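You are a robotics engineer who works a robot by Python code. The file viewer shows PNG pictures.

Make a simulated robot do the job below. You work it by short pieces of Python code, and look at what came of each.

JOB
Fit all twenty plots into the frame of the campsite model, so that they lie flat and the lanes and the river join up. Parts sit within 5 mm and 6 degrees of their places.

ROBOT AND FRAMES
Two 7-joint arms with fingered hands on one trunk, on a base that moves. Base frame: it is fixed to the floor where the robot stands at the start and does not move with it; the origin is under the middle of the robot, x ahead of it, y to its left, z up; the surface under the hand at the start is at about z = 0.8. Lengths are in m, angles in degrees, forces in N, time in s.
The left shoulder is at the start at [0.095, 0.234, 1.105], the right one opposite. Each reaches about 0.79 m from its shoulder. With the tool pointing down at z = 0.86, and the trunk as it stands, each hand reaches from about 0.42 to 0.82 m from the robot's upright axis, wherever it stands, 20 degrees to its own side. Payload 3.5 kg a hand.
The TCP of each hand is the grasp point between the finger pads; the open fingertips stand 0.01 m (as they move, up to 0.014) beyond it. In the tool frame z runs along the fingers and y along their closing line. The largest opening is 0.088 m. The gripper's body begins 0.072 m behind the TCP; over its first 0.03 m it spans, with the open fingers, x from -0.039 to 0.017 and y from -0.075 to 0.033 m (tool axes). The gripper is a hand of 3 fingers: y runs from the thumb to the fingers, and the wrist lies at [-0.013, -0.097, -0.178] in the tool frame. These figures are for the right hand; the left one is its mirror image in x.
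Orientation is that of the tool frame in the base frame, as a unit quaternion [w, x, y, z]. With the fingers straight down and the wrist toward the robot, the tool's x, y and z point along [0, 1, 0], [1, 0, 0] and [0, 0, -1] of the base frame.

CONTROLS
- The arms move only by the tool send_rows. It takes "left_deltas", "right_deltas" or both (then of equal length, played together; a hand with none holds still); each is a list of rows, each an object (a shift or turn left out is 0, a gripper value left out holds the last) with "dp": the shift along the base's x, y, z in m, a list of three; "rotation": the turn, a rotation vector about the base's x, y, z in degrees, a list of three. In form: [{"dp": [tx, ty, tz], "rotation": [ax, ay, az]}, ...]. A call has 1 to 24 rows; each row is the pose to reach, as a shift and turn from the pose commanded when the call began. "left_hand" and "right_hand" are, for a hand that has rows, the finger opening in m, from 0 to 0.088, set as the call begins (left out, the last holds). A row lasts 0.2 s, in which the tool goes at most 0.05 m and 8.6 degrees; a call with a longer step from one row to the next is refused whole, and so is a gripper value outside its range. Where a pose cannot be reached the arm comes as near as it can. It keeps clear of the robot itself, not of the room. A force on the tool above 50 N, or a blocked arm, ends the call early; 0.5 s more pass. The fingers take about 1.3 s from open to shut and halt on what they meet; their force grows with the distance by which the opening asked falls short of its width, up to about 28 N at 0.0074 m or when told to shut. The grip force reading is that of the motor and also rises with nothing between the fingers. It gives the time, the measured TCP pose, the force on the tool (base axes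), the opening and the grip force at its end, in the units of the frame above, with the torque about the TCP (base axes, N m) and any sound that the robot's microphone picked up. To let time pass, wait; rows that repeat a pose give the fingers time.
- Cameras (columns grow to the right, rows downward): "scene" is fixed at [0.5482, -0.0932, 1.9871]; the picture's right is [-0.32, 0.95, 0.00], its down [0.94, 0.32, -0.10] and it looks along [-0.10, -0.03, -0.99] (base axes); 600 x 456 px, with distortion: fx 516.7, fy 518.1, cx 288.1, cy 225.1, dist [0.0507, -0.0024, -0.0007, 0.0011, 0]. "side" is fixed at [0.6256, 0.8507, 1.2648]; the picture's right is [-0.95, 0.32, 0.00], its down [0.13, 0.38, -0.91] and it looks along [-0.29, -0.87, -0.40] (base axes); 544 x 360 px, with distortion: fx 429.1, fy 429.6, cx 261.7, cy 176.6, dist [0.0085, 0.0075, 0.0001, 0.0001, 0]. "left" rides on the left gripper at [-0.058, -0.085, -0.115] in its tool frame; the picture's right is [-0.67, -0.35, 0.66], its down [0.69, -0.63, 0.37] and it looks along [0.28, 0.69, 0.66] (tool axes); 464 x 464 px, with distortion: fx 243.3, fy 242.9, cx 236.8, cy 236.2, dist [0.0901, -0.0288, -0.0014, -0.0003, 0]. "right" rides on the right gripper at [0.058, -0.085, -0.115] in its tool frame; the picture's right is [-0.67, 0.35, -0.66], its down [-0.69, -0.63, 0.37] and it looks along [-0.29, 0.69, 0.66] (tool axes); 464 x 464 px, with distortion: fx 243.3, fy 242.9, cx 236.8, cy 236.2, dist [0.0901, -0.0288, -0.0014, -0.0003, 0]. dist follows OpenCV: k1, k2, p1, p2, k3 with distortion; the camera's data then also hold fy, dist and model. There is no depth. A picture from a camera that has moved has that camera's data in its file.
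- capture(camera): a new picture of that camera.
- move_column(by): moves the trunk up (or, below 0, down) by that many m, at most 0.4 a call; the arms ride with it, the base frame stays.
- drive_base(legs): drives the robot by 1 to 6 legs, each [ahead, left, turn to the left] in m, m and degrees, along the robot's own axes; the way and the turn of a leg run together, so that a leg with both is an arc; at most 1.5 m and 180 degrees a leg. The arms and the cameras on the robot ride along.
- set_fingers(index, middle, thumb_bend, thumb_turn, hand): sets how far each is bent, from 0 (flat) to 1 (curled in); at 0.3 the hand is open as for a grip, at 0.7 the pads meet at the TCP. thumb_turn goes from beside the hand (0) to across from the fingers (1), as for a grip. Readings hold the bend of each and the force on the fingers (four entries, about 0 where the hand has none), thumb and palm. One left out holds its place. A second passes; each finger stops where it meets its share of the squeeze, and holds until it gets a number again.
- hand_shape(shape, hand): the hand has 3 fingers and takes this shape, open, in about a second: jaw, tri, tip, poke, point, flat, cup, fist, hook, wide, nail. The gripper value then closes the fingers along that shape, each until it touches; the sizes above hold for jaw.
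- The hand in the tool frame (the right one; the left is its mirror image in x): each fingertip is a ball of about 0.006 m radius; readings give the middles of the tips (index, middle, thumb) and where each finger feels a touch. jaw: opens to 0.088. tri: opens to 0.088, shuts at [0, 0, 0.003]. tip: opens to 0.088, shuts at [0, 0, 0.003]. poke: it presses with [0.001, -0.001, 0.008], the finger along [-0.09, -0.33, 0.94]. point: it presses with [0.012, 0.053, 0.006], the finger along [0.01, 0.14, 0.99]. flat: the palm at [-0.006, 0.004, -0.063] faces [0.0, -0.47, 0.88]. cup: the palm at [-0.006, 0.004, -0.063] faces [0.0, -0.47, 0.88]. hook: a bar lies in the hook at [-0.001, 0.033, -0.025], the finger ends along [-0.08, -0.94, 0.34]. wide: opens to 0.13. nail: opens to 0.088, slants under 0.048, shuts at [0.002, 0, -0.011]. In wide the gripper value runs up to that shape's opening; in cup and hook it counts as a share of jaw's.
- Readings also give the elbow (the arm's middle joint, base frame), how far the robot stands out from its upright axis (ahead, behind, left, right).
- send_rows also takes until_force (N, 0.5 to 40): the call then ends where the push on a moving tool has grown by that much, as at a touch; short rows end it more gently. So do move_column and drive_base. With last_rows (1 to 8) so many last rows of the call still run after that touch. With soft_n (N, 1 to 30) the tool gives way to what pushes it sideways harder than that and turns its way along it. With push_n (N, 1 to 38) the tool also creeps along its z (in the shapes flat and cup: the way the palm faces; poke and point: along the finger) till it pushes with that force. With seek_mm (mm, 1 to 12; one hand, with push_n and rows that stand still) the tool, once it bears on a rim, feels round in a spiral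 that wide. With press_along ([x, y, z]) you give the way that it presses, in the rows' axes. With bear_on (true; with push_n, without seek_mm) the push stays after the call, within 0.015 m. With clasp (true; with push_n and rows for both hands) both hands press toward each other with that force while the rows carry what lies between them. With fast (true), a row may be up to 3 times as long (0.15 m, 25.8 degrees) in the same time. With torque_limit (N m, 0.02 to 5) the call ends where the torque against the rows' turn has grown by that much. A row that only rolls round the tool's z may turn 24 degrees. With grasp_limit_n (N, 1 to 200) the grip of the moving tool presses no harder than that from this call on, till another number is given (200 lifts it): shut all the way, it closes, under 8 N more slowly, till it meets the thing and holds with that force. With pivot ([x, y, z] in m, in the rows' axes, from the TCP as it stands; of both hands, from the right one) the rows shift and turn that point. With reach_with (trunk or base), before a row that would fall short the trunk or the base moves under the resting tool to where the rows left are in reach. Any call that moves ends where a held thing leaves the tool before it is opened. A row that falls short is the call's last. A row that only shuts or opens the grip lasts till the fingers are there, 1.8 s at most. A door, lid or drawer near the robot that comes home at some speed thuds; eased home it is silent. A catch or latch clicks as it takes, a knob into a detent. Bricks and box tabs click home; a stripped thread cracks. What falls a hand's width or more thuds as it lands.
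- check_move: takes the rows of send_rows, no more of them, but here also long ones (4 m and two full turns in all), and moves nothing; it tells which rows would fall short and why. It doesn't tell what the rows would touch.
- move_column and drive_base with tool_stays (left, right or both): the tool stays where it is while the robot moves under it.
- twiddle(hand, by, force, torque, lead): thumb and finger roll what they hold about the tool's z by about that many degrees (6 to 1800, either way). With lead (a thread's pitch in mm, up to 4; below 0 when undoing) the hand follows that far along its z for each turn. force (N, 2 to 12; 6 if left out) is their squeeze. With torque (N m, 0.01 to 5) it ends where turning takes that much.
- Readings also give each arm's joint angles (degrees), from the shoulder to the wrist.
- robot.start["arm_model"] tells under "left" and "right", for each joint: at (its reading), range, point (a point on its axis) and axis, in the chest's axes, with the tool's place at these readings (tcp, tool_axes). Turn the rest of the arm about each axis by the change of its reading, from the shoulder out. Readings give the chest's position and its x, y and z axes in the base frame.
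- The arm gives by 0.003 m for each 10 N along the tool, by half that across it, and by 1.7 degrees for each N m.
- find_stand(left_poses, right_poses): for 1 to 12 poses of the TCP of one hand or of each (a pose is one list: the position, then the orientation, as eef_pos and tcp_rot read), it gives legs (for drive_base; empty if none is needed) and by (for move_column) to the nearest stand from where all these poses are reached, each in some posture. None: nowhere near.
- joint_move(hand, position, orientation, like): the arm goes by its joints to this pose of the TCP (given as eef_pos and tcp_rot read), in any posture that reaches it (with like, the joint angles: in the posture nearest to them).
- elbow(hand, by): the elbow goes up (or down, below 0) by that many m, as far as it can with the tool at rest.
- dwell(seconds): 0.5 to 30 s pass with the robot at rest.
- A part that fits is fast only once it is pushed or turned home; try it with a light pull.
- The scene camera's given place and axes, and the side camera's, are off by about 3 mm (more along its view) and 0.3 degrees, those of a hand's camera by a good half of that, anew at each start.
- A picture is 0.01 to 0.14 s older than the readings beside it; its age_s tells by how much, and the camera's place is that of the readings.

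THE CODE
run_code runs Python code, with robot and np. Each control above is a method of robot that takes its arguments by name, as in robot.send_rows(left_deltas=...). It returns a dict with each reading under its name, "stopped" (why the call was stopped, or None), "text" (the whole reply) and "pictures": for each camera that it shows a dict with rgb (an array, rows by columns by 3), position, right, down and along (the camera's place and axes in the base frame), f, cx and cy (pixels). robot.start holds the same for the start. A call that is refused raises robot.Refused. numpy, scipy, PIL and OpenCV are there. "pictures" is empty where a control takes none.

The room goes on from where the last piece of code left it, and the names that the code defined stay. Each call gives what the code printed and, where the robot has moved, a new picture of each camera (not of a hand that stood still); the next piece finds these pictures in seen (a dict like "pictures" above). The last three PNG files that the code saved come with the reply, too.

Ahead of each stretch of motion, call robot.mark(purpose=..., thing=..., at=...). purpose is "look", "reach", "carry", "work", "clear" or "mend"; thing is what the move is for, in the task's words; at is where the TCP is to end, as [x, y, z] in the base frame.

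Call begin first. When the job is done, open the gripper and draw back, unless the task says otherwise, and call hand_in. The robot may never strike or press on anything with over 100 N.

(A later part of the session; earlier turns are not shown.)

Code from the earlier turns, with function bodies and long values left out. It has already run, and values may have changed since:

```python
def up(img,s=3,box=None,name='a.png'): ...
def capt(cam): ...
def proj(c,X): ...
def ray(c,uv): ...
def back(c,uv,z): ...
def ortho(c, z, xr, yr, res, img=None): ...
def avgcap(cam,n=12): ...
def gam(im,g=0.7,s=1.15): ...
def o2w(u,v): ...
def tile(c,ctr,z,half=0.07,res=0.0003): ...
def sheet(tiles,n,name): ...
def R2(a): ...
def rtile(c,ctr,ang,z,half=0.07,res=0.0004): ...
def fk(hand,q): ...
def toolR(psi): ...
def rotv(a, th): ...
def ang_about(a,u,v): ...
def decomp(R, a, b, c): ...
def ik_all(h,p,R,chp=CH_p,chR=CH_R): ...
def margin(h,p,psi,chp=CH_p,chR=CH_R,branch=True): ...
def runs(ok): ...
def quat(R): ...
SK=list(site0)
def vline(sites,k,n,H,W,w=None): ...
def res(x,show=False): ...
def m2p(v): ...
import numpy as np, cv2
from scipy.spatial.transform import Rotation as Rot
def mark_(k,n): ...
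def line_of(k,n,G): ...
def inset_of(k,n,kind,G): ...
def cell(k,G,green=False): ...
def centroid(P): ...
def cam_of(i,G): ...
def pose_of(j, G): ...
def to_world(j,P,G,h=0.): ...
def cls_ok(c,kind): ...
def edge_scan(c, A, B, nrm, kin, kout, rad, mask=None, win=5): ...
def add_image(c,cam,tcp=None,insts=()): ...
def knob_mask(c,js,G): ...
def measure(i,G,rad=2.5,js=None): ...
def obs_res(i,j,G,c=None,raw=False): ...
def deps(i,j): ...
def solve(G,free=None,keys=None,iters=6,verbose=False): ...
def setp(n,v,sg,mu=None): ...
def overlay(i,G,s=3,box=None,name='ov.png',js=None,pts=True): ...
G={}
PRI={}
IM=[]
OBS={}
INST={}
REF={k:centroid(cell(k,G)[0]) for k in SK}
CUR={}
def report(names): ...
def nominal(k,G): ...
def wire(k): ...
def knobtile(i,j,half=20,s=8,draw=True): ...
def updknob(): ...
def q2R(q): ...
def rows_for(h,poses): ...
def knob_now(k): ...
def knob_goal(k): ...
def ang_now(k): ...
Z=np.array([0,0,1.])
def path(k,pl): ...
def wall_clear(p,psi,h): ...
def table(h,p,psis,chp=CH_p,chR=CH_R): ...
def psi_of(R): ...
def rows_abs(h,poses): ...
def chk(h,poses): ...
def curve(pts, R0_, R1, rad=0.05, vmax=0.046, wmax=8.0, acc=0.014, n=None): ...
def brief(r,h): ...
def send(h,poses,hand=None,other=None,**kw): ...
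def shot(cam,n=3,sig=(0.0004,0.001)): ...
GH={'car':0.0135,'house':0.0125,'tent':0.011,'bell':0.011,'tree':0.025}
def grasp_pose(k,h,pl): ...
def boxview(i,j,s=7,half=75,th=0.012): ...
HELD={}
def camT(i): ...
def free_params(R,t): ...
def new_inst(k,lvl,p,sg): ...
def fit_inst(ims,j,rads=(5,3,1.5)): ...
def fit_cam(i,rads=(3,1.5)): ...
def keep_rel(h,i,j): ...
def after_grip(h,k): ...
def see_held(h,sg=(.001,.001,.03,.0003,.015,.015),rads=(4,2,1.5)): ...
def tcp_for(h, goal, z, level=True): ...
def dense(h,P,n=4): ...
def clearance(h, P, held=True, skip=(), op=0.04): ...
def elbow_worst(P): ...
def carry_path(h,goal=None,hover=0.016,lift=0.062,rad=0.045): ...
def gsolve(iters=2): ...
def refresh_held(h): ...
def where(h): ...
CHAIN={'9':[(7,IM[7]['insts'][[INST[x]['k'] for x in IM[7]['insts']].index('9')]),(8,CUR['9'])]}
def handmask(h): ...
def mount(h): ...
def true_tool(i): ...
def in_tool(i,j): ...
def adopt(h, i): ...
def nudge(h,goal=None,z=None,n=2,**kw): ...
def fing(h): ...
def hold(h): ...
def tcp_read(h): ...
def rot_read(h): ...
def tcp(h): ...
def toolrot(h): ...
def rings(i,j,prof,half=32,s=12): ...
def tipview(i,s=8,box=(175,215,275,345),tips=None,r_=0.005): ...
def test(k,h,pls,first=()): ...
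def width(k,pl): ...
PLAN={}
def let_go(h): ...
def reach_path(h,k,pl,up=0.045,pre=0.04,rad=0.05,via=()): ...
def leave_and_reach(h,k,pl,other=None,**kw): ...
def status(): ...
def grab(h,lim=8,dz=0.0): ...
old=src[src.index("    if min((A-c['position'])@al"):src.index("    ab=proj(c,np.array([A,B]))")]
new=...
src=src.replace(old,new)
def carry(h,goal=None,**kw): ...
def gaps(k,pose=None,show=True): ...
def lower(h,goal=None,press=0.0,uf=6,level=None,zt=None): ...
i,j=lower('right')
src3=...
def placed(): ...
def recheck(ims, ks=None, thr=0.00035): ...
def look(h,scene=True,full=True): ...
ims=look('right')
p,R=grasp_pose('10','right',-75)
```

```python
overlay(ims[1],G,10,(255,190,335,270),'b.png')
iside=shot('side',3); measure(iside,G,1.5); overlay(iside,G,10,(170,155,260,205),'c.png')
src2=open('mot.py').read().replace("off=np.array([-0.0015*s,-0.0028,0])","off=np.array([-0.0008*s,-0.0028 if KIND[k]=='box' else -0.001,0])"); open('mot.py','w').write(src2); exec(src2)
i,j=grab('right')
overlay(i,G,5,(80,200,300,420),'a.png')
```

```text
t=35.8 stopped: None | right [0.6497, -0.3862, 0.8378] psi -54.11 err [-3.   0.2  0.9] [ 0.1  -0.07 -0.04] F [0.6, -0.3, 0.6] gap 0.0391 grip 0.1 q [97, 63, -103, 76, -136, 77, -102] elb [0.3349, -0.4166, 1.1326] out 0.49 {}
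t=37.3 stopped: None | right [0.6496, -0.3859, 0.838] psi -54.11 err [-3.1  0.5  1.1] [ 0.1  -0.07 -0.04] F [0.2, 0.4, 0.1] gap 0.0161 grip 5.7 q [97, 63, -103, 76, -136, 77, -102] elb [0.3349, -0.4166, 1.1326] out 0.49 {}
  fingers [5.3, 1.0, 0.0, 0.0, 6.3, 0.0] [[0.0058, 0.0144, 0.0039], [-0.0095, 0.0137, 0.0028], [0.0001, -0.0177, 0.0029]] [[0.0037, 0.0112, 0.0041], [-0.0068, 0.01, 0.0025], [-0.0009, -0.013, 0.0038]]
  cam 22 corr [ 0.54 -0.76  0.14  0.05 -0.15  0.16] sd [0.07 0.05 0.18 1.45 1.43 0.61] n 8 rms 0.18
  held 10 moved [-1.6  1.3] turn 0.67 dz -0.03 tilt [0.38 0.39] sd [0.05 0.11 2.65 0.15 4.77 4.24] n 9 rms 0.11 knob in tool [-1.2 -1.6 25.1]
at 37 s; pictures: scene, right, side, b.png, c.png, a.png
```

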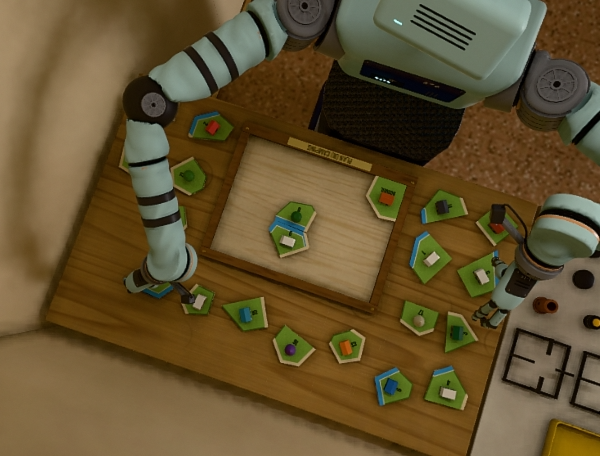

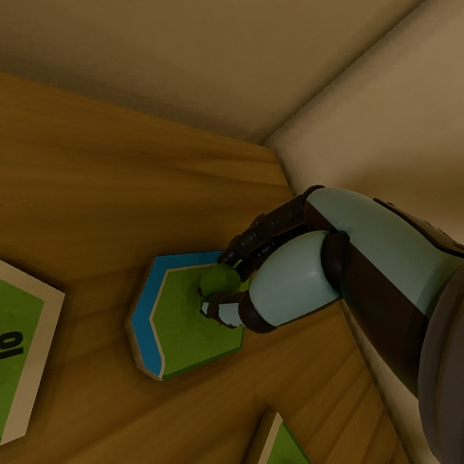

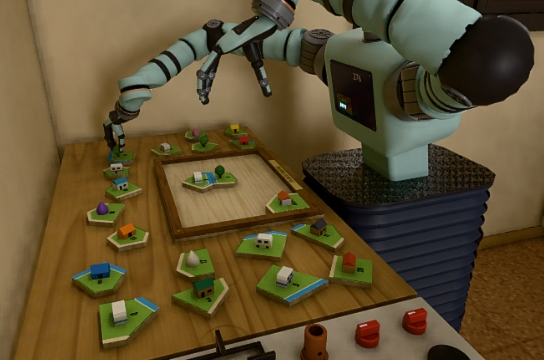

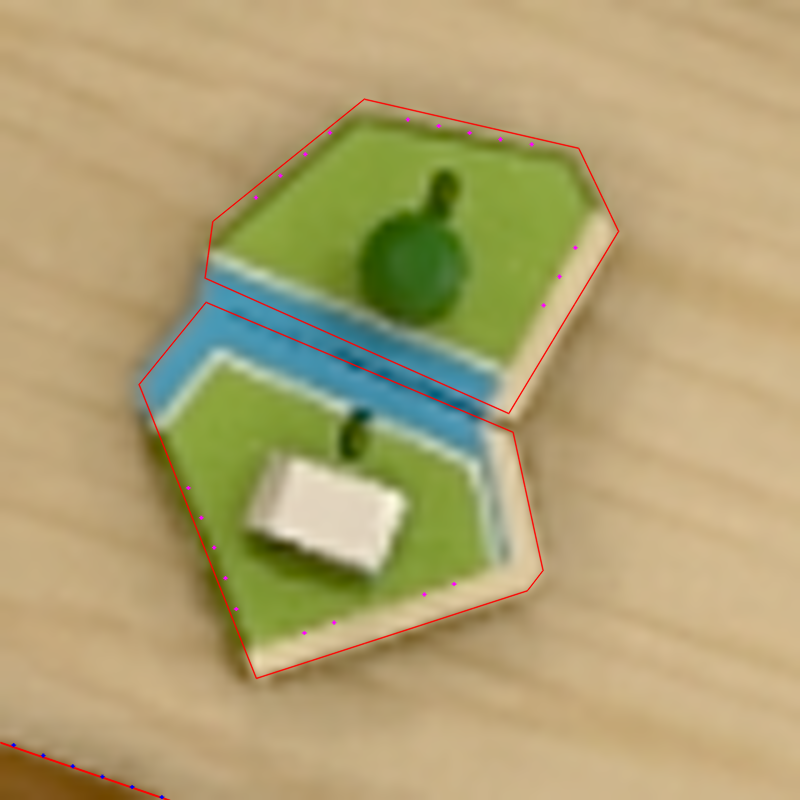

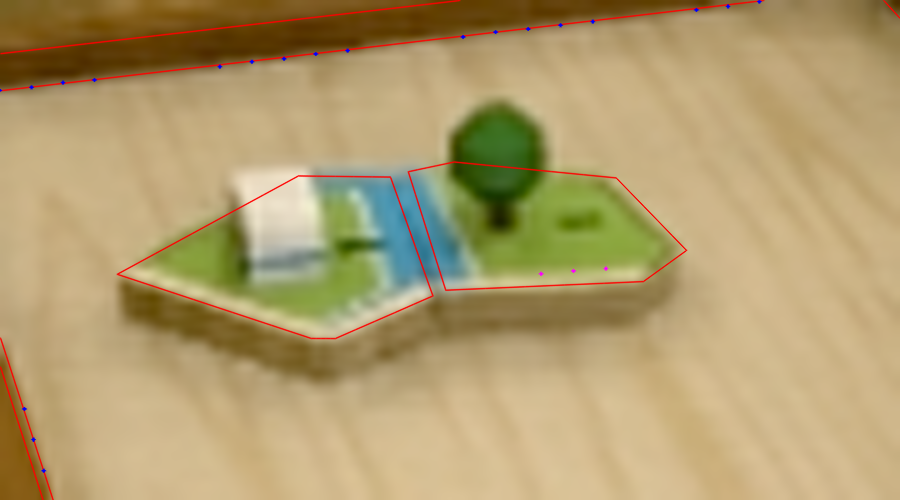

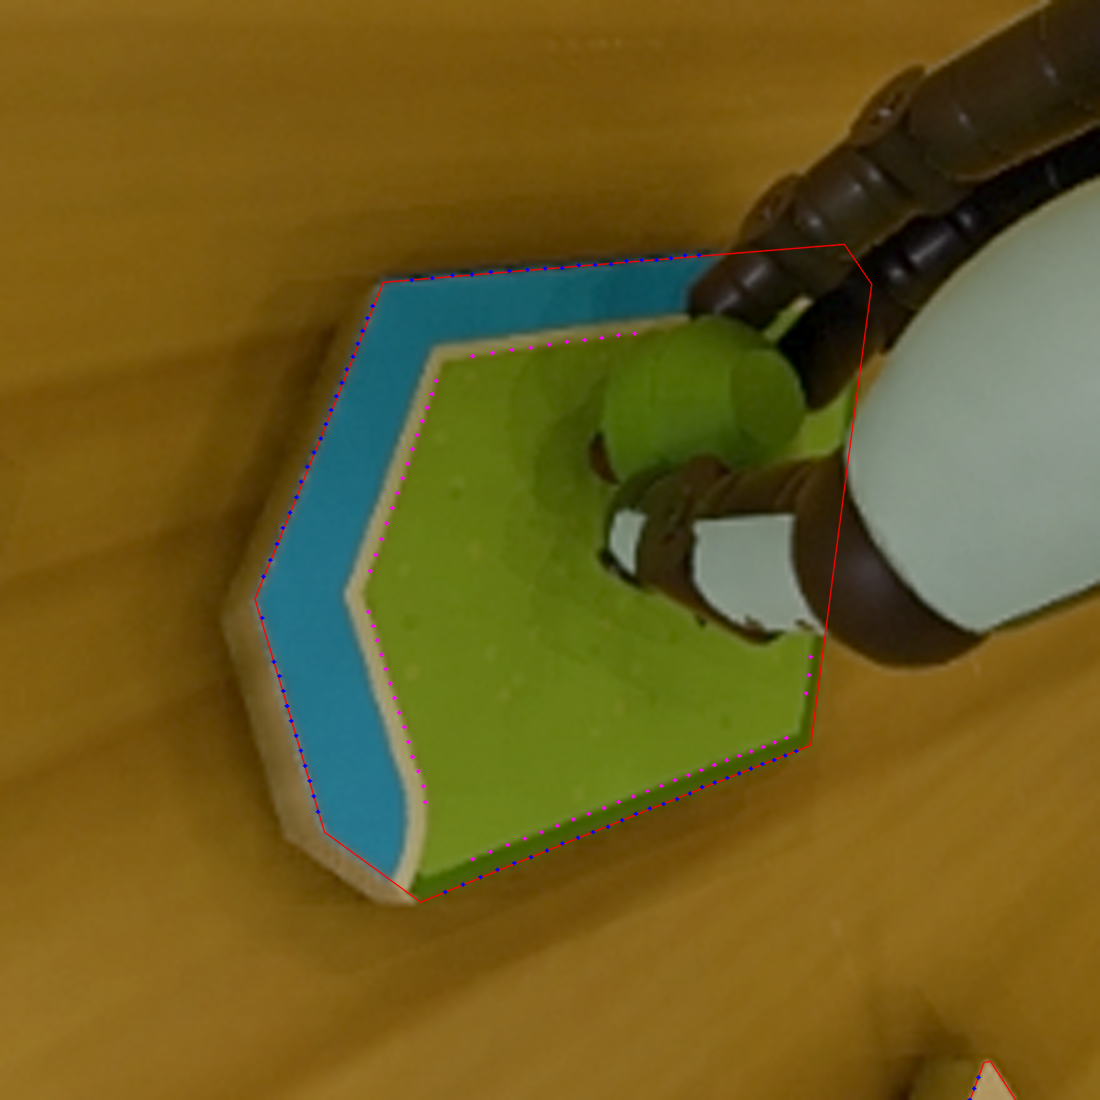

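```python
src=open('vis.py').read()
src=src.replace("('h' if (ppm>0.9 and n not in 'TBLR') else None) if (green and mt=='g')","(None if n in 'TBLR' else 'h' if ppm>0.9 else 'd') if (green and mt=='g')")
src=src.replace("            if kout is not None and not cls_ok","            if kout=='d' and lum[m]>-2: continue\n            if kout not in(None,'d') and not cls_ok")
open('vis.py','w').write(src); exec(src)
j8=CUR['8']; G['p'+j8][:]=PRI['p'+j8][0]
for i_ in range(len(IM)):
    if IM[i_]['cam'] in('scene','side'): measure(i_,G,1.5)
gsolve(2); status(); report(['g','wh','zt','zp','F','bscene'])
i,j=carry('right')
gsolve(2); status(); where('right'); gaps('10',nominal('10',G))
overlay(i,G,3,None,'a.png')
```

```text
8:(0.8,-0.3,0.3°) 9:(0.5,-0.2,-1.4°)
g [0.83] +- [0.12]
wh [2.16] +- [0.05]
zt [813.89] +- [1.32]
zp [821.89] +- [1.33]
F [396.58 -99.48   0.89] +- [0.44 0.45 1.13]
bscene [-0.01  0.    0.03 -0.09  0.08  0.04  0.04 -0.03 -0.1   0.    0.    0.
 -0.09 -0.01] +- [0.04 0.15 0.04 0.07 0.06 0.04 0.07 0.08 0.07 0.15 0.15 0.15 0.05 0.07]
12 (0.0321, '8') -0.52 every row is in reach
t=40.0 stopped: None | right [0.4354, -0.2231, 0.8638] psi -75.41 err [-2.3  2.2  2.9] [-0.07  0.09 -0.08] F [0.2, 0.2, 0.2] gap 0.0159 grip 8.1 q [109, 59, -105, 125, -142, 121, -58] elb [0.3462, -0.3839, 1.178] out 0.456 {}
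  fingers [6.7, 2.1, 0.0, 0.0, 8.2, 0.1] [[0.0058, 0.0144, 0.0039], [-0.0108, 0.0133, 0.0029], [-0.0002, -0.0164, 0.0036]] [[0.0034, 0.0113, 0.0035], [-0.0077, 0.0086, 0.0033], [-0.0001, -0.0133, 0.0022]]
  cam 23 corr [-1.    0.79  0.71 -0.17  0.07 -0.26] sd [0.05 0.05 0.12 0.8  0.48 0.35] n 25 rms 0.13
  held 10 slip [  0.2   0.2  -6.9  -0.1   3.9 -18. ] sd [0.07 0.11 2.75 0.17 5.57 4.37] n 9 rms 0.12
  off goal xy [-0.44  0.75] yaw -0.42 above seat 16.42 tilt [ 0.5  -0.67]
 8:(0.8,-0.3,-0.0°) 9:(0.6,-0.1,-1.4°)
  off goal xy [-0.46  0.75] yaw -0.40 above seat 16.45 tilt [ 0.44 -0.69]
  gaps 10 {'8': [0.4, 0.4], '9': [1.2, 0.7], 'R': [0.4, 0.4]}
at 40 s; pictures: scene, right, side, a.png
```

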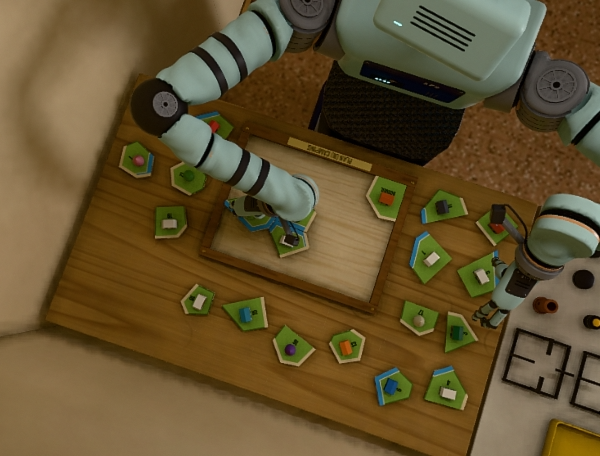

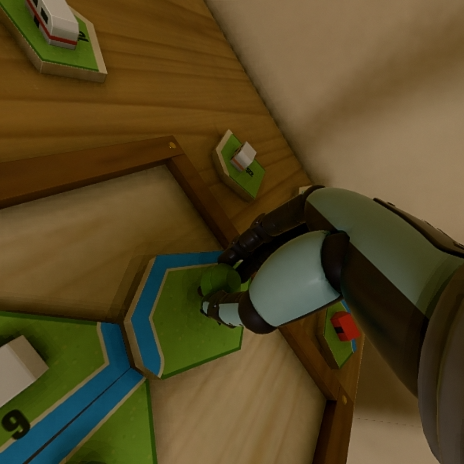

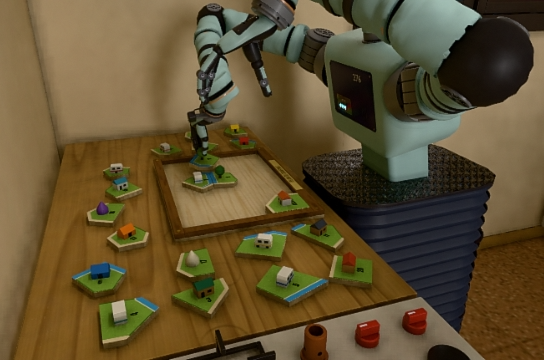

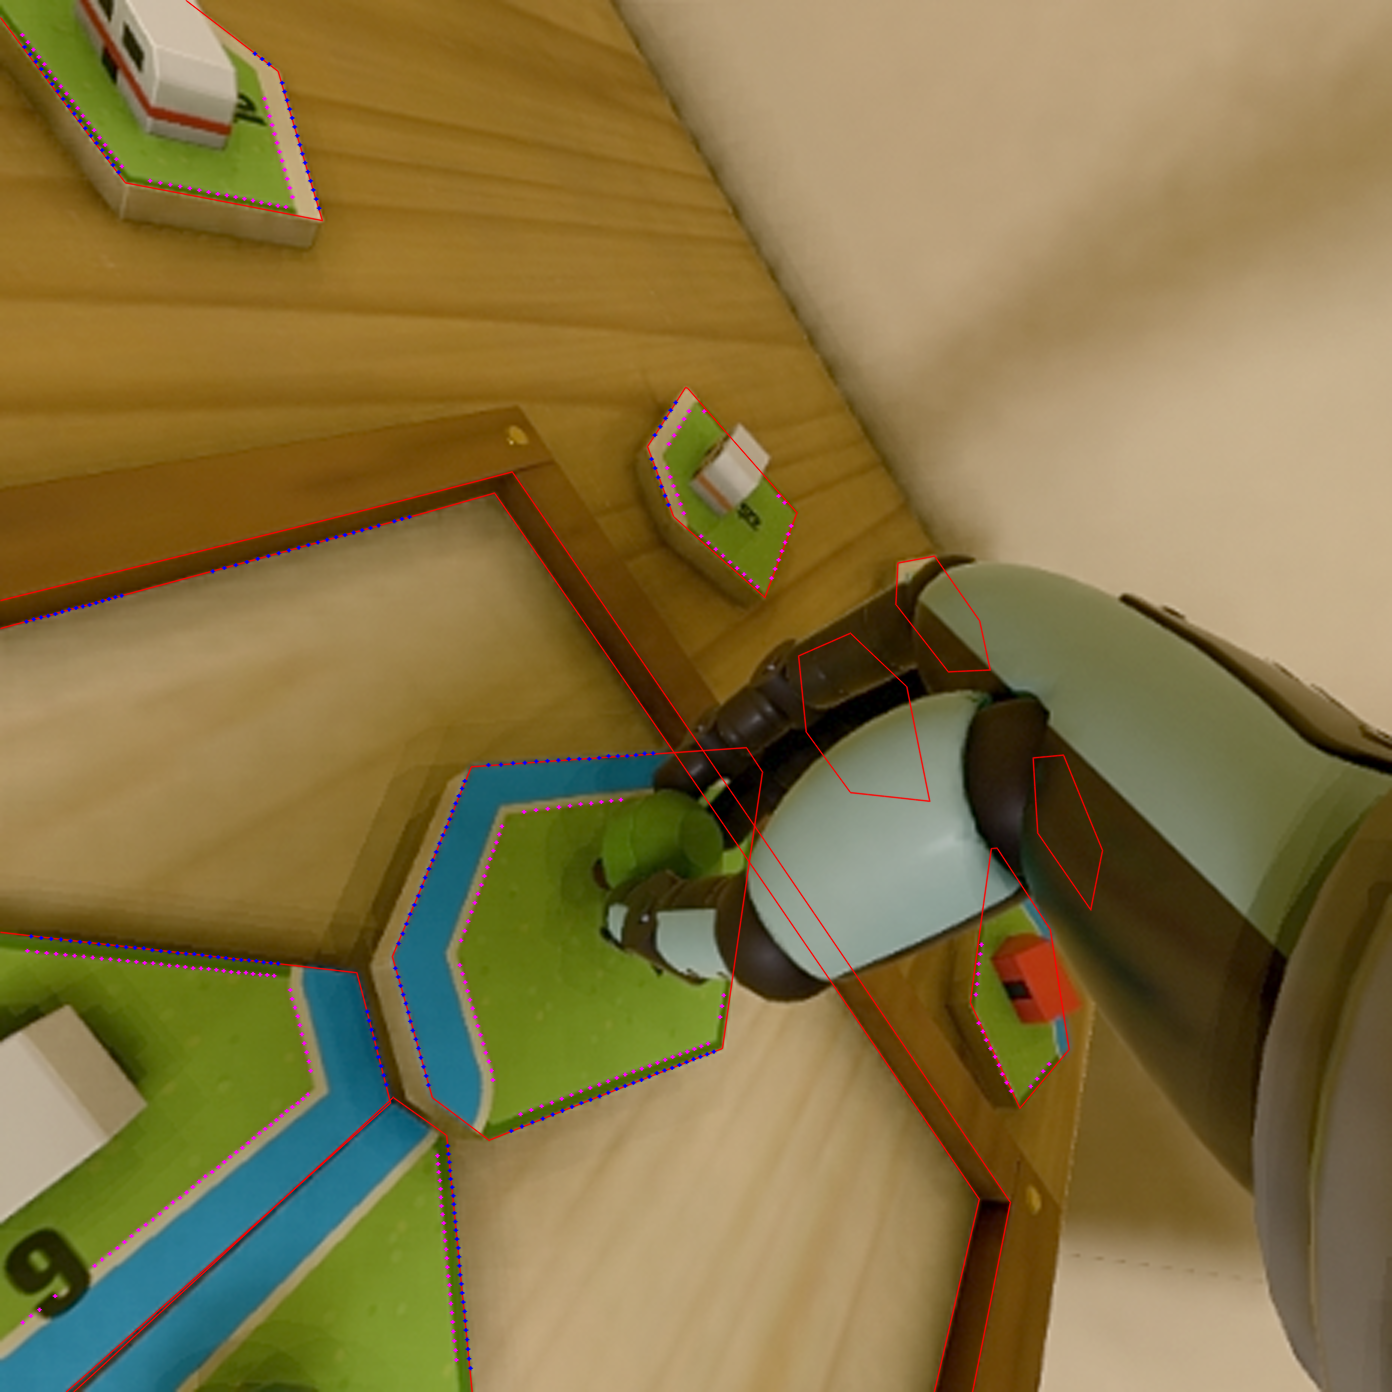

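```python
i,j=lower('right')
overlay(i,G,4,(0,150,330,464),'a.png')
test('18','right',(-90,)); test('7','right',(-105,-95)); test('15','right',(0,)); test('16','right',(-45,-30,-15))
```

```text
t=41.4 stopped: None | right [0.4364, -0.2244, 0.8459] psi -74.94 err [-1.8  1.6  1.4] [-0.05 -0.02 -0.01] F [0.5, -1.1, 0.0] gap 0.0159 grip 8.2 q [107, 58, -106, 124, -144, 119, -57] elb [0.353, -0.3825, 1.167] out 0.455 {}
  fingers [6.6, 2.2, 0.0, 0.0, 8.3, 0.0] [[0.0058, 0.0144, 0.0039], [-0.0108, 0.0133, 0.0029], [-0.0002, -0.0164, 0.0036]] [[0.0044, 0.0101, 0.004], [-0.0085, 0.0094, 0.0034], [-0.0021, -0.0131, 0.0035]]
  cam 24 corr [-0.25  1.51 -0.26  0.41 -0.26 -0.13] sd [0.04 0.05 0.1  0.73 0.44 0.35] n 25 rms 0.32
  held 10 slip [-0.4 -0.1  6.6  0.2 -9.1 11.8] sd [0.07 0.11 2.68 0.17 5.71 4.45] n 9 rms 0.11
  off goal xy [-0.66 -0.49] yaw 0.48 above seat -0.03 tilt [-0.1   0.03]
  gaps 10 {'8': [0.7, 0.6], '9': [2.1, 1.3], 'R': [-0.0, -0.1]}
18 right -90 pick psi -6 wall 0.096 m 37 19 [ 102   39  -97  125 -135  130  -29] -0.503 every row is in reach
7 right -105 pick psi -19 wall 0.043 m 26 42 [ 112   24 -105   93 -111  118  -29] -0.603 every row is in reach
7 right -95 pick psi -9 wall 0.026 m 29 42 [ 110   24 -102   97 -121  122  -36] -0.603 every row is in reach
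15 right 0 pick psi -60 wall 0.121 m 35 -99 None -0.367 right hand would fall short: row 5, 6 (row 5: joint 3, 4 at its end (1 is at the shoulder); short by 0.051 m and 11.0 degrees; another posture of the arm reaches the last
16 right -45 pick psi -64 wall 0.078 m -99 15 [ 109   15  -98  129 -148  131  -45] -0.292 right hand would fall short: row 2, 3, 4 (row 2: the arm is stretched; short by 0.017 m and 1.0 degrees; another posture of the arm reaches the last pose; with reach_with
16 right -30 pick psi -49 wall 0.075 m -99 9 [ 130   12 -109  135 -132   99  -32] -0.308 every row is in reach
16 right -15 pick psi -34 wall 0.069 m 37 4 [ 132   12 -112  140 -141   95  -36] -0.33 every row is in reach
at 41 s; pictures: scene, right, side, a.png
```

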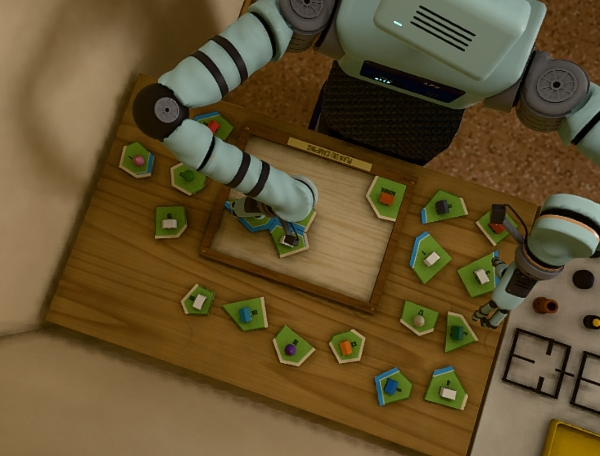

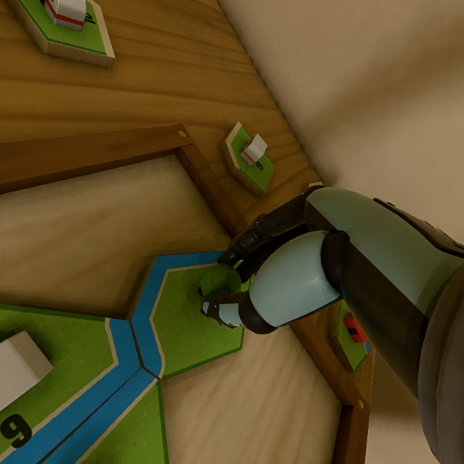

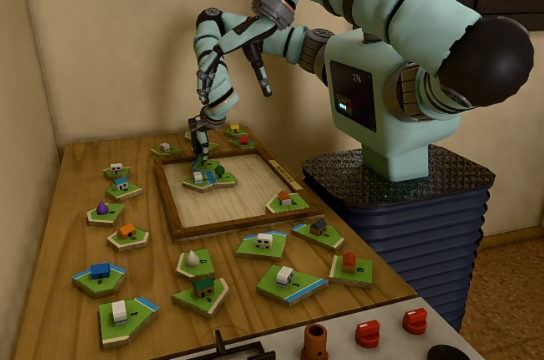

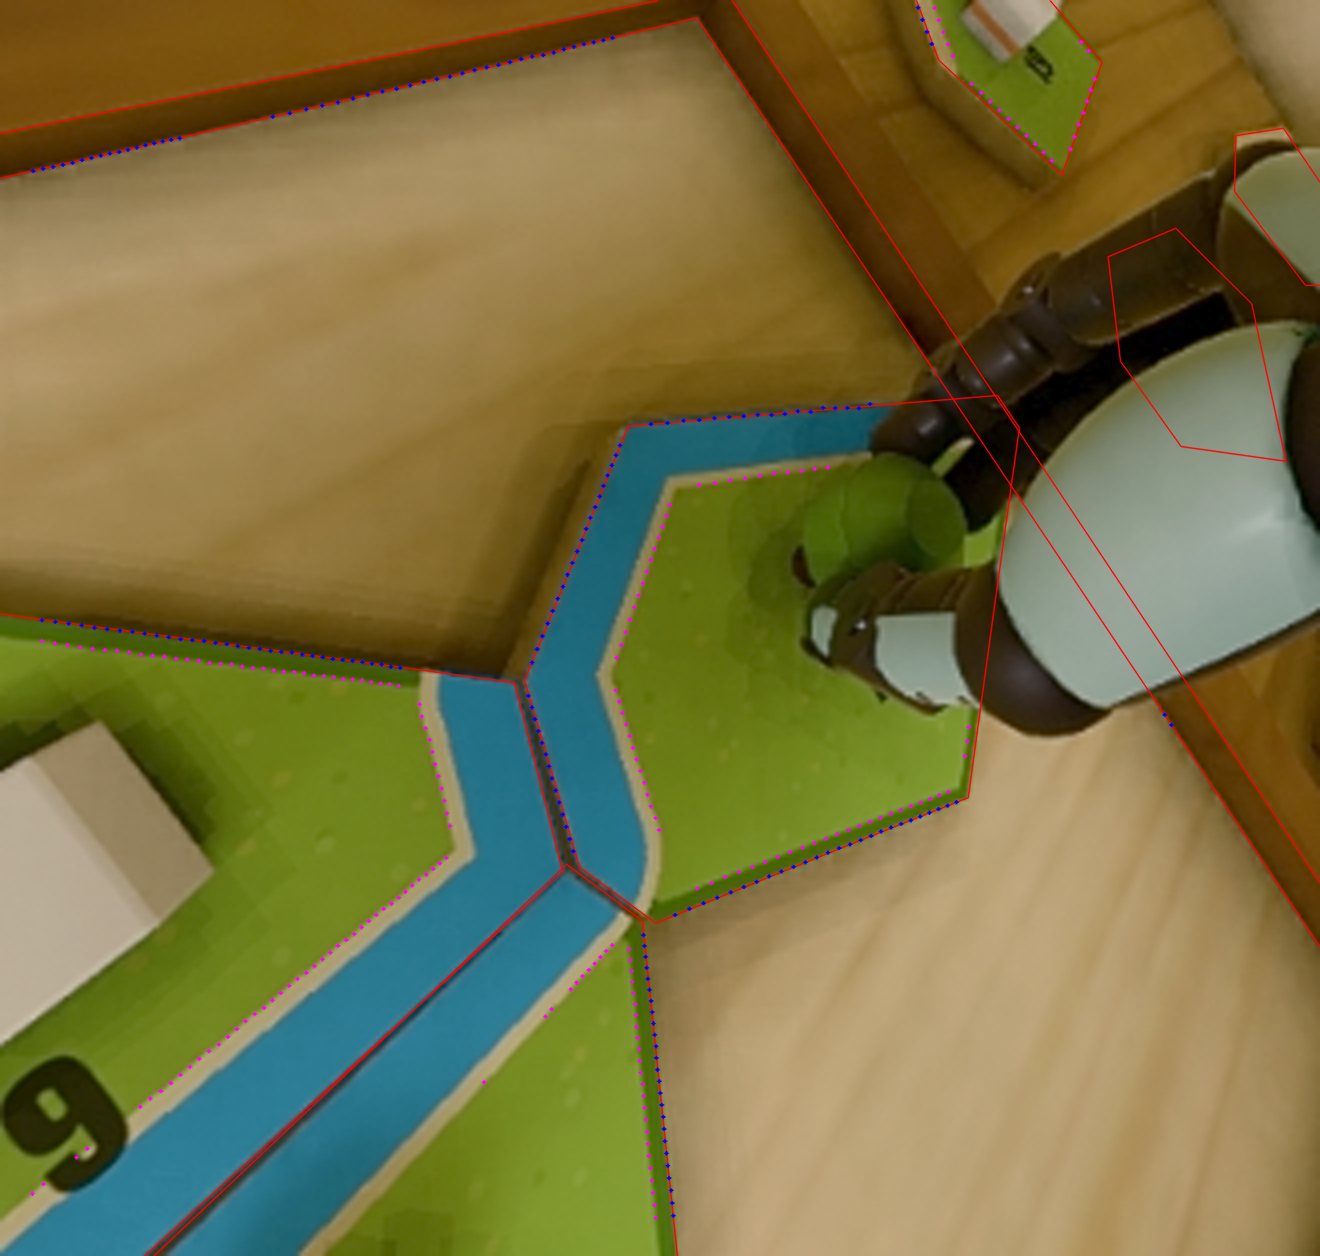

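```python
src2=open('mot.py').read().replace("off=np.array([-0.0008*s,-0.0028 if KIND[k]=='box' else -0.001,0])","off=np.array([XOFF[h]+s*(-0.0017 if KIND[k]=='box' else -0.001),-0.0025 if KIND[k]=='box' else -0.001,0])"); open('mot.py','w').write(src2); exec(src2)
XOFF={'right':-0.0009,'left':0.0}
src3=open('act.py').read().replace("def reach_path(h,k,pl,up=0.045,pre=0.04,rad=0.05,via=()):","def reach_path(h,k,pl,up=0.045,pre=0.024,rad=0.05,via=()):").replace("zc=max(a[2]+up,p[2]+pre+0.012)","zc=max(a[2]+up,G['zp'][0]+0.066)").replace("max(zc-0.008,p[2]+pre+0.012)","max(zc-0.008,p[2]+pre+0.025)")
src3+=r'''
def togo(h):
    k,pl,w=PLAN[h]; p,R=grasp_pose(k,h,pl); d=(p-tcp(h))@R
    print('  to go (tool axes, mm)',(d*1000).round(1),'turn',Rot.from_matrix(R@toolrot(h).T).as_rotvec(degrees=True).round(1)); return d
def descend(h,dz=0.0):
    k,pl,w=PLAN[h]; p,R=grasp_pose(k,h,pl); p=p+Z*dz
    a,Ra=tcp(h),toolrot(h); d=a[2]-p[2]; rv=Rot.from_matrix(R@Ra.T).as_rotvec()
    P=[(np.array([*(a[:2]+(p[:2]-a[:2])*u),a[2]-d*f]),Rot.from_rotvec(rv*u).as_matrix()@Ra) for u,f in((0.8,0.22),(1,0.62),(1,0.92),(1,1))]
    r=send(h,P); assert not r['stopped']
    i=shot(h); fit_cam(i); adopt(h,i); return togo(h)
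def close(h,lim=8,fix=True):
    k,pl,w=PLAN[h]; p,R=grasp_pose(k,h,pl); d=p-tcp(h)
    P=[(p,R)]*2 if (fix and np.abs(d).max()>0.0007) else hold(h)*2
    r=send(h,P,hand=0.0,grasp_limit_n=lim); fing(h)
    CHAIN.pop(k,None)
    return after_grip(h,k)
'''
open('act.py','w').write(src3); exec(src3)
recheck([i],['8','9'])
r=leave_and_reach('right','18',-90)
ims=look('right'); togo('right')
d=descend('right')
overlay(len(IM)-1,G,5,(100,200,300,420),'a.png')
```

```text
moved 8 [-0.87  0.47  0.05]
14 every row is in reach (0.0528, '8') -0.513
t=46.1 stopped: None | right [0.6584, -0.2677, 0.8517] psi -6.32 err [-2.9  0.8  1.6] [ 0.01  0.1  -0.03] F [-0.2, -0.1, 0.8] gap 0.0463 grip 0.0 q [99, 64, -100, 86, -129, 53, -126] elb [0.3342, -0.4176, 1.1428] out 0.493 {}
  cam 25 corr [-0.9   0.33  0.3   1.17 -0.68  0.62] sd [0.1  0.09 0.2  1.26 1.41 0.85] n 12 rms 0.15
 8:(0.0,0.2,0.0°) 9:(0.6,-0.1,-1.3°) 10:(-0.4,-0.6,1.3°)
  to go (tool axes, mm) [ 0.8  0.8 24.5] turn [-0.1 -0.1 -0. ]
t=47.1 stopped: None | right [0.6607, -0.2676, 0.8262] psi -6.32 err [-1.5  0.2  0.6] [0.09 0.18 0.01] F [0.1, -0.4, -0.4] gap 0.0463 grip 0.1 q [96, 62, -100, 84, -131, 51, -124] elb [0.3409, -0.4101, 1.1277] out 0.489 {}
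  cam 27 corr [-0.16 -0.25  0.68 -0.46 -0.14  1.22] sd [0.11 0.08 0.22 1.37 1.36 0.84] n 10 rms 0.11
  to go (tool axes, mm) [-0.4 -0.6  0.2] turn [-0.1 -0.1 -0. ]
at 47 s; pictures: scene, right, side, a.png
```

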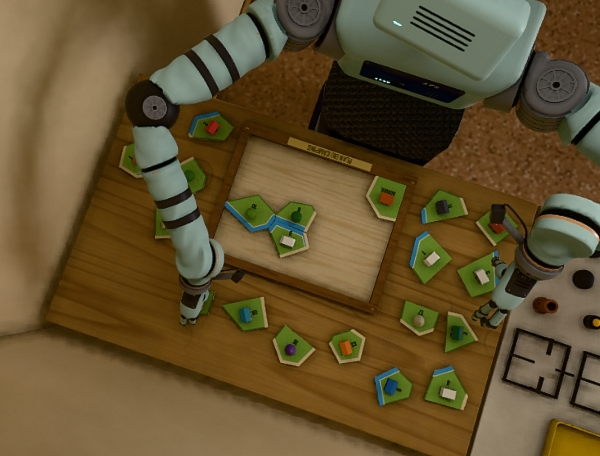

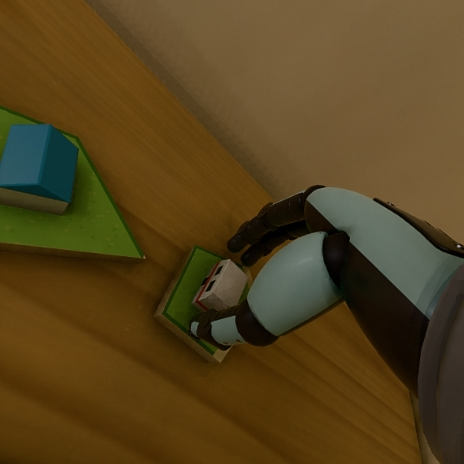

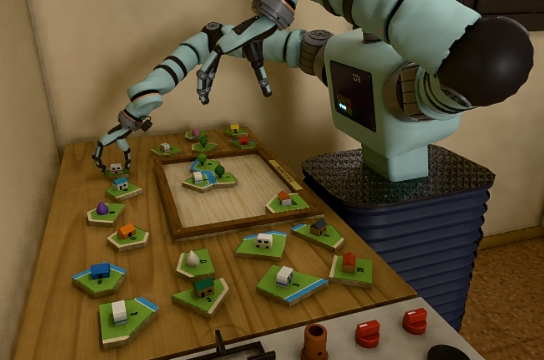

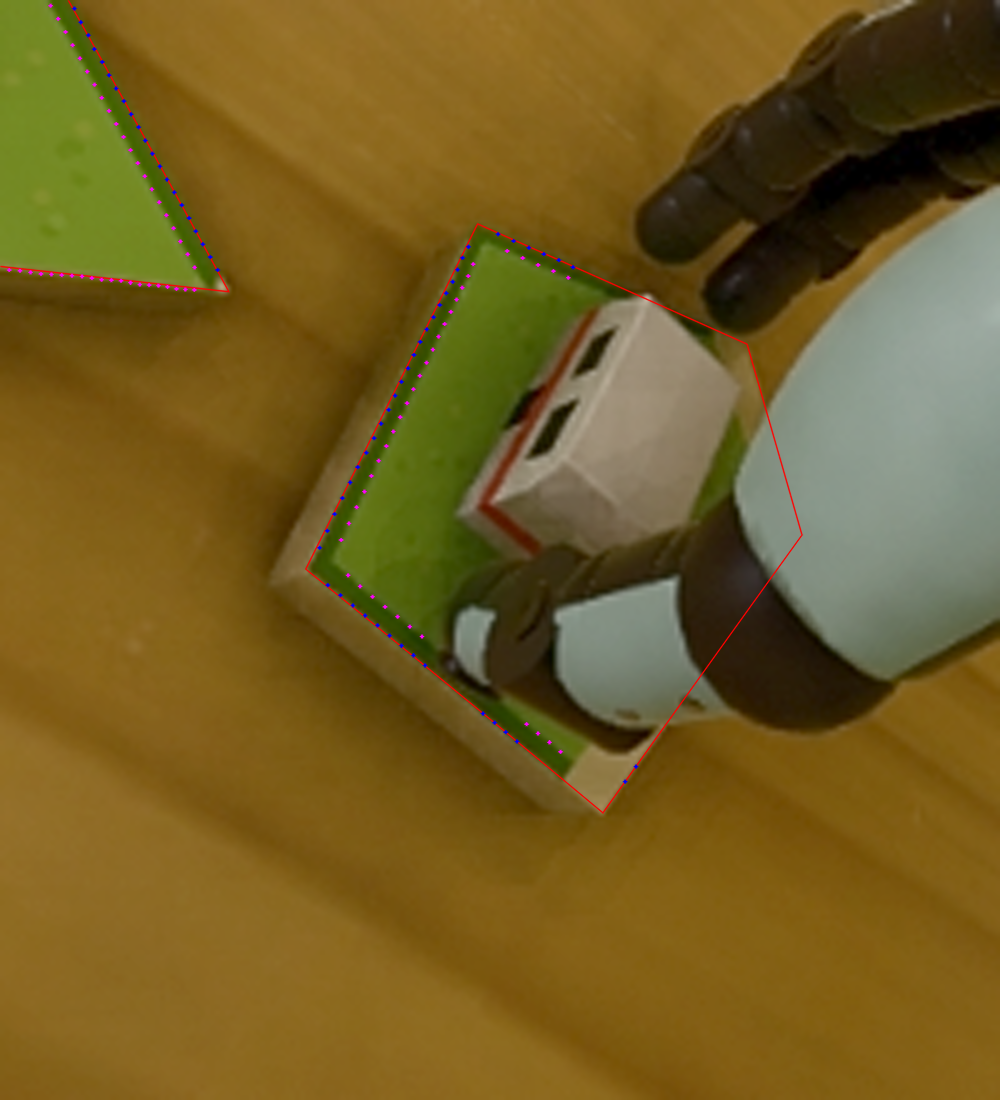

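```python
GH['car']=0.012
i,j=close('right')
overlay(i,G,5,(100,200,300,420),'a.png')
```

```text
t=48.0 stopped: None | right [0.6598, -0.2682, 0.8262] psi -6.32 err [-1.7 -0.1  2.4] [0.29 0.17 0.01] F [0.6, -0.8, 0.1] gap 0.0296 grip 0.7 q [96, 62, -100, 85, -131, 50, -124] elb [0.3379, -0.4136, 1.1259] out 0.49 {}
  fingers [0.8, 0.8, 0.1, 0.0, 1.2, 0.0] [[0.0054, 0.0198, 0.0036], [-0.0098, 0.0201, 0.0025], [-0.0004, -0.0215, 0.0026]] [[0.0051, 0.0149, 0.0032], [-0.0096, 0.0152, 0.0032], [-0.0006, -0.0169, 0.0028]]
  cam 28 corr [ 0.6  -0.02  0.38 -0.16  0.08  0.38] sd [0.38 0.13 0.7  1.46 1.48 1.26] n 3 rms 0.06
  held 18 moved [ 1.  -0.1] turn -0.63 dz -0.06 tilt [0.04 0.05] sd [0.16 0.13 3.86 0.22 7.18 5.24] n 7 rms 0.11 knob in tool [-2.4 -1.4 12.3]
at 48 s; pictures: scene, right, side, a.png
```

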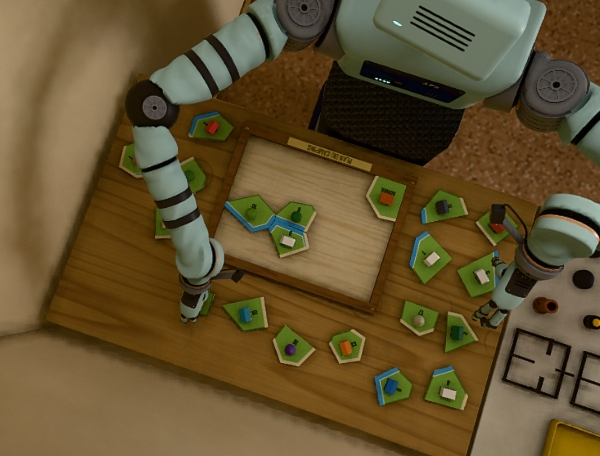

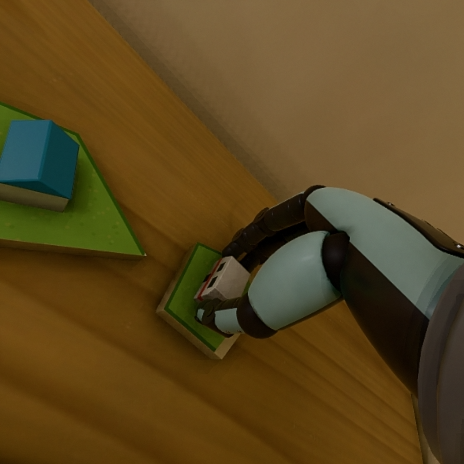

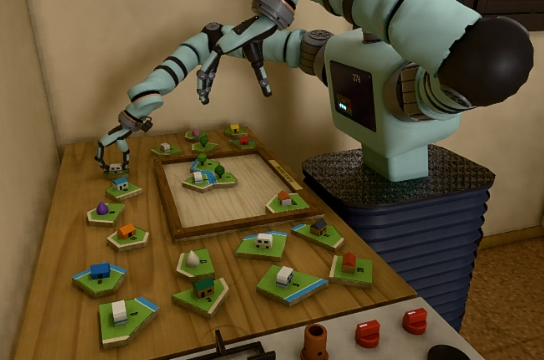

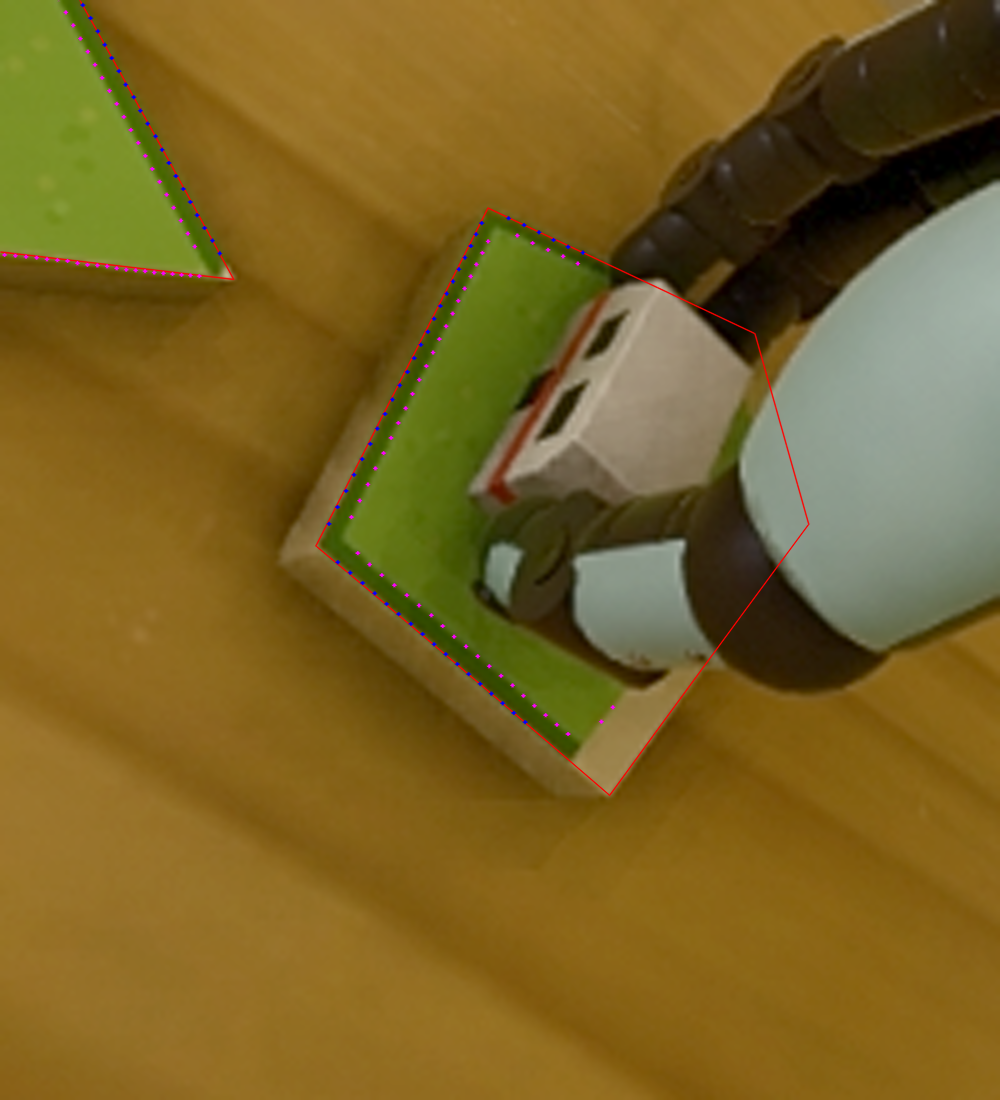

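```python
src3=open('act.py').read()
src3=src3.replace("""    r=send(h,P); fing(h)
    return see_held(h,sg=(.002,.002,.08,.0005,.03,.03),rads=(6,3,1.5))""","""    if sum(ST['r'][h+'_finger forces'][:2])<4.5: P=hold(h)*2+P
    r=send(h,P,other=other); fing(h)
    i,j=see_held(h,sg=(.002,.002,.08,.0005,.03,.03),rads=(6,3,1.5))
    recheck([i]); gsolve(2); status(); where(h); gaps(k,nominal(k,G) if goal is None else goal); return i,j""").replace("def carry(h,goal=None,**kw):","def carry(h,goal=None,other=None,**kw):")
src3=src3.replace("rads=(5,3,1.5)); gaps(k); return i,j","rads=(5,3,1.5)); recheck([i]); gaps(k); return i,j")
src3=src3.replace("P=[(p,R)]*2 if (fix and np.abs(d).max()>0.0007) else hold(h)*2","P=[(p,R)]*5 if (fix and np.abs(d).max()>0.0009) else hold(h)*2")
open('act.py','w').write(src3); exec(src3)
i,j=carry('right')
overlay(i,G,3,None,'a.png')
```

```text
16 (0.0106, '8') -0.509 every row is in reach
t=52.8 stopped: None | right [0.3499, -0.1334, 0.8505] psi -89.08 err [-2.   1.   2.7] [ 0.   -0.08  0.28] F [0.3, 0.6, -0.1] gap 0.0271 grip 7.6 q [103, 40, -95, 126, -135, 133, -32] elb [0.3916, -0.3001, 1.1345] out 0.368 {}
  fingers [4.7, 2.8, 0.0, 0.0, 7.5, 0.0] [[0.0062, 0.0192, 0.0036], [-0.0091, 0.0187, 0.0028], [-0.0002, -0.021, 0.0034]] [[0.0058, 0.0159, 0.0034], [-0.0094, 0.0153, 0.0032], [-0.0001, -0.0169, 0.0033]]
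  cam 29 corr [-0.47 -0.28  0.62  0.92 -0.18 -0.42] sd [0.04 0.07 0.13 0.44 0.66 0.35] n 44 rms 0.18
  held 18 slip [  0.7  -0.1   7.9  -0.2  -6.4 -37.2] sd [0.17 0.24 4.38 0.29 9.41 9.55] n 6 rms 0.14
  off goal xy [ 0.54 -0.62] yaw 0.67 above seat 15.57 tilt [-0.52 -1.93]
 8:(0.0,0.2,0.1°) 9:(0.6,-0.1,-1.3°) 10:(-0.8,-0.5,1.3°)
  off goal xy [ 0.5  -0.58] yaw 0.66 above seat 15.51 tilt [-0.48 -2.02]
  gaps 18 {'8': [0.9, 0.9]}
at 53 s; pictures: scene, right, side, a.png
```

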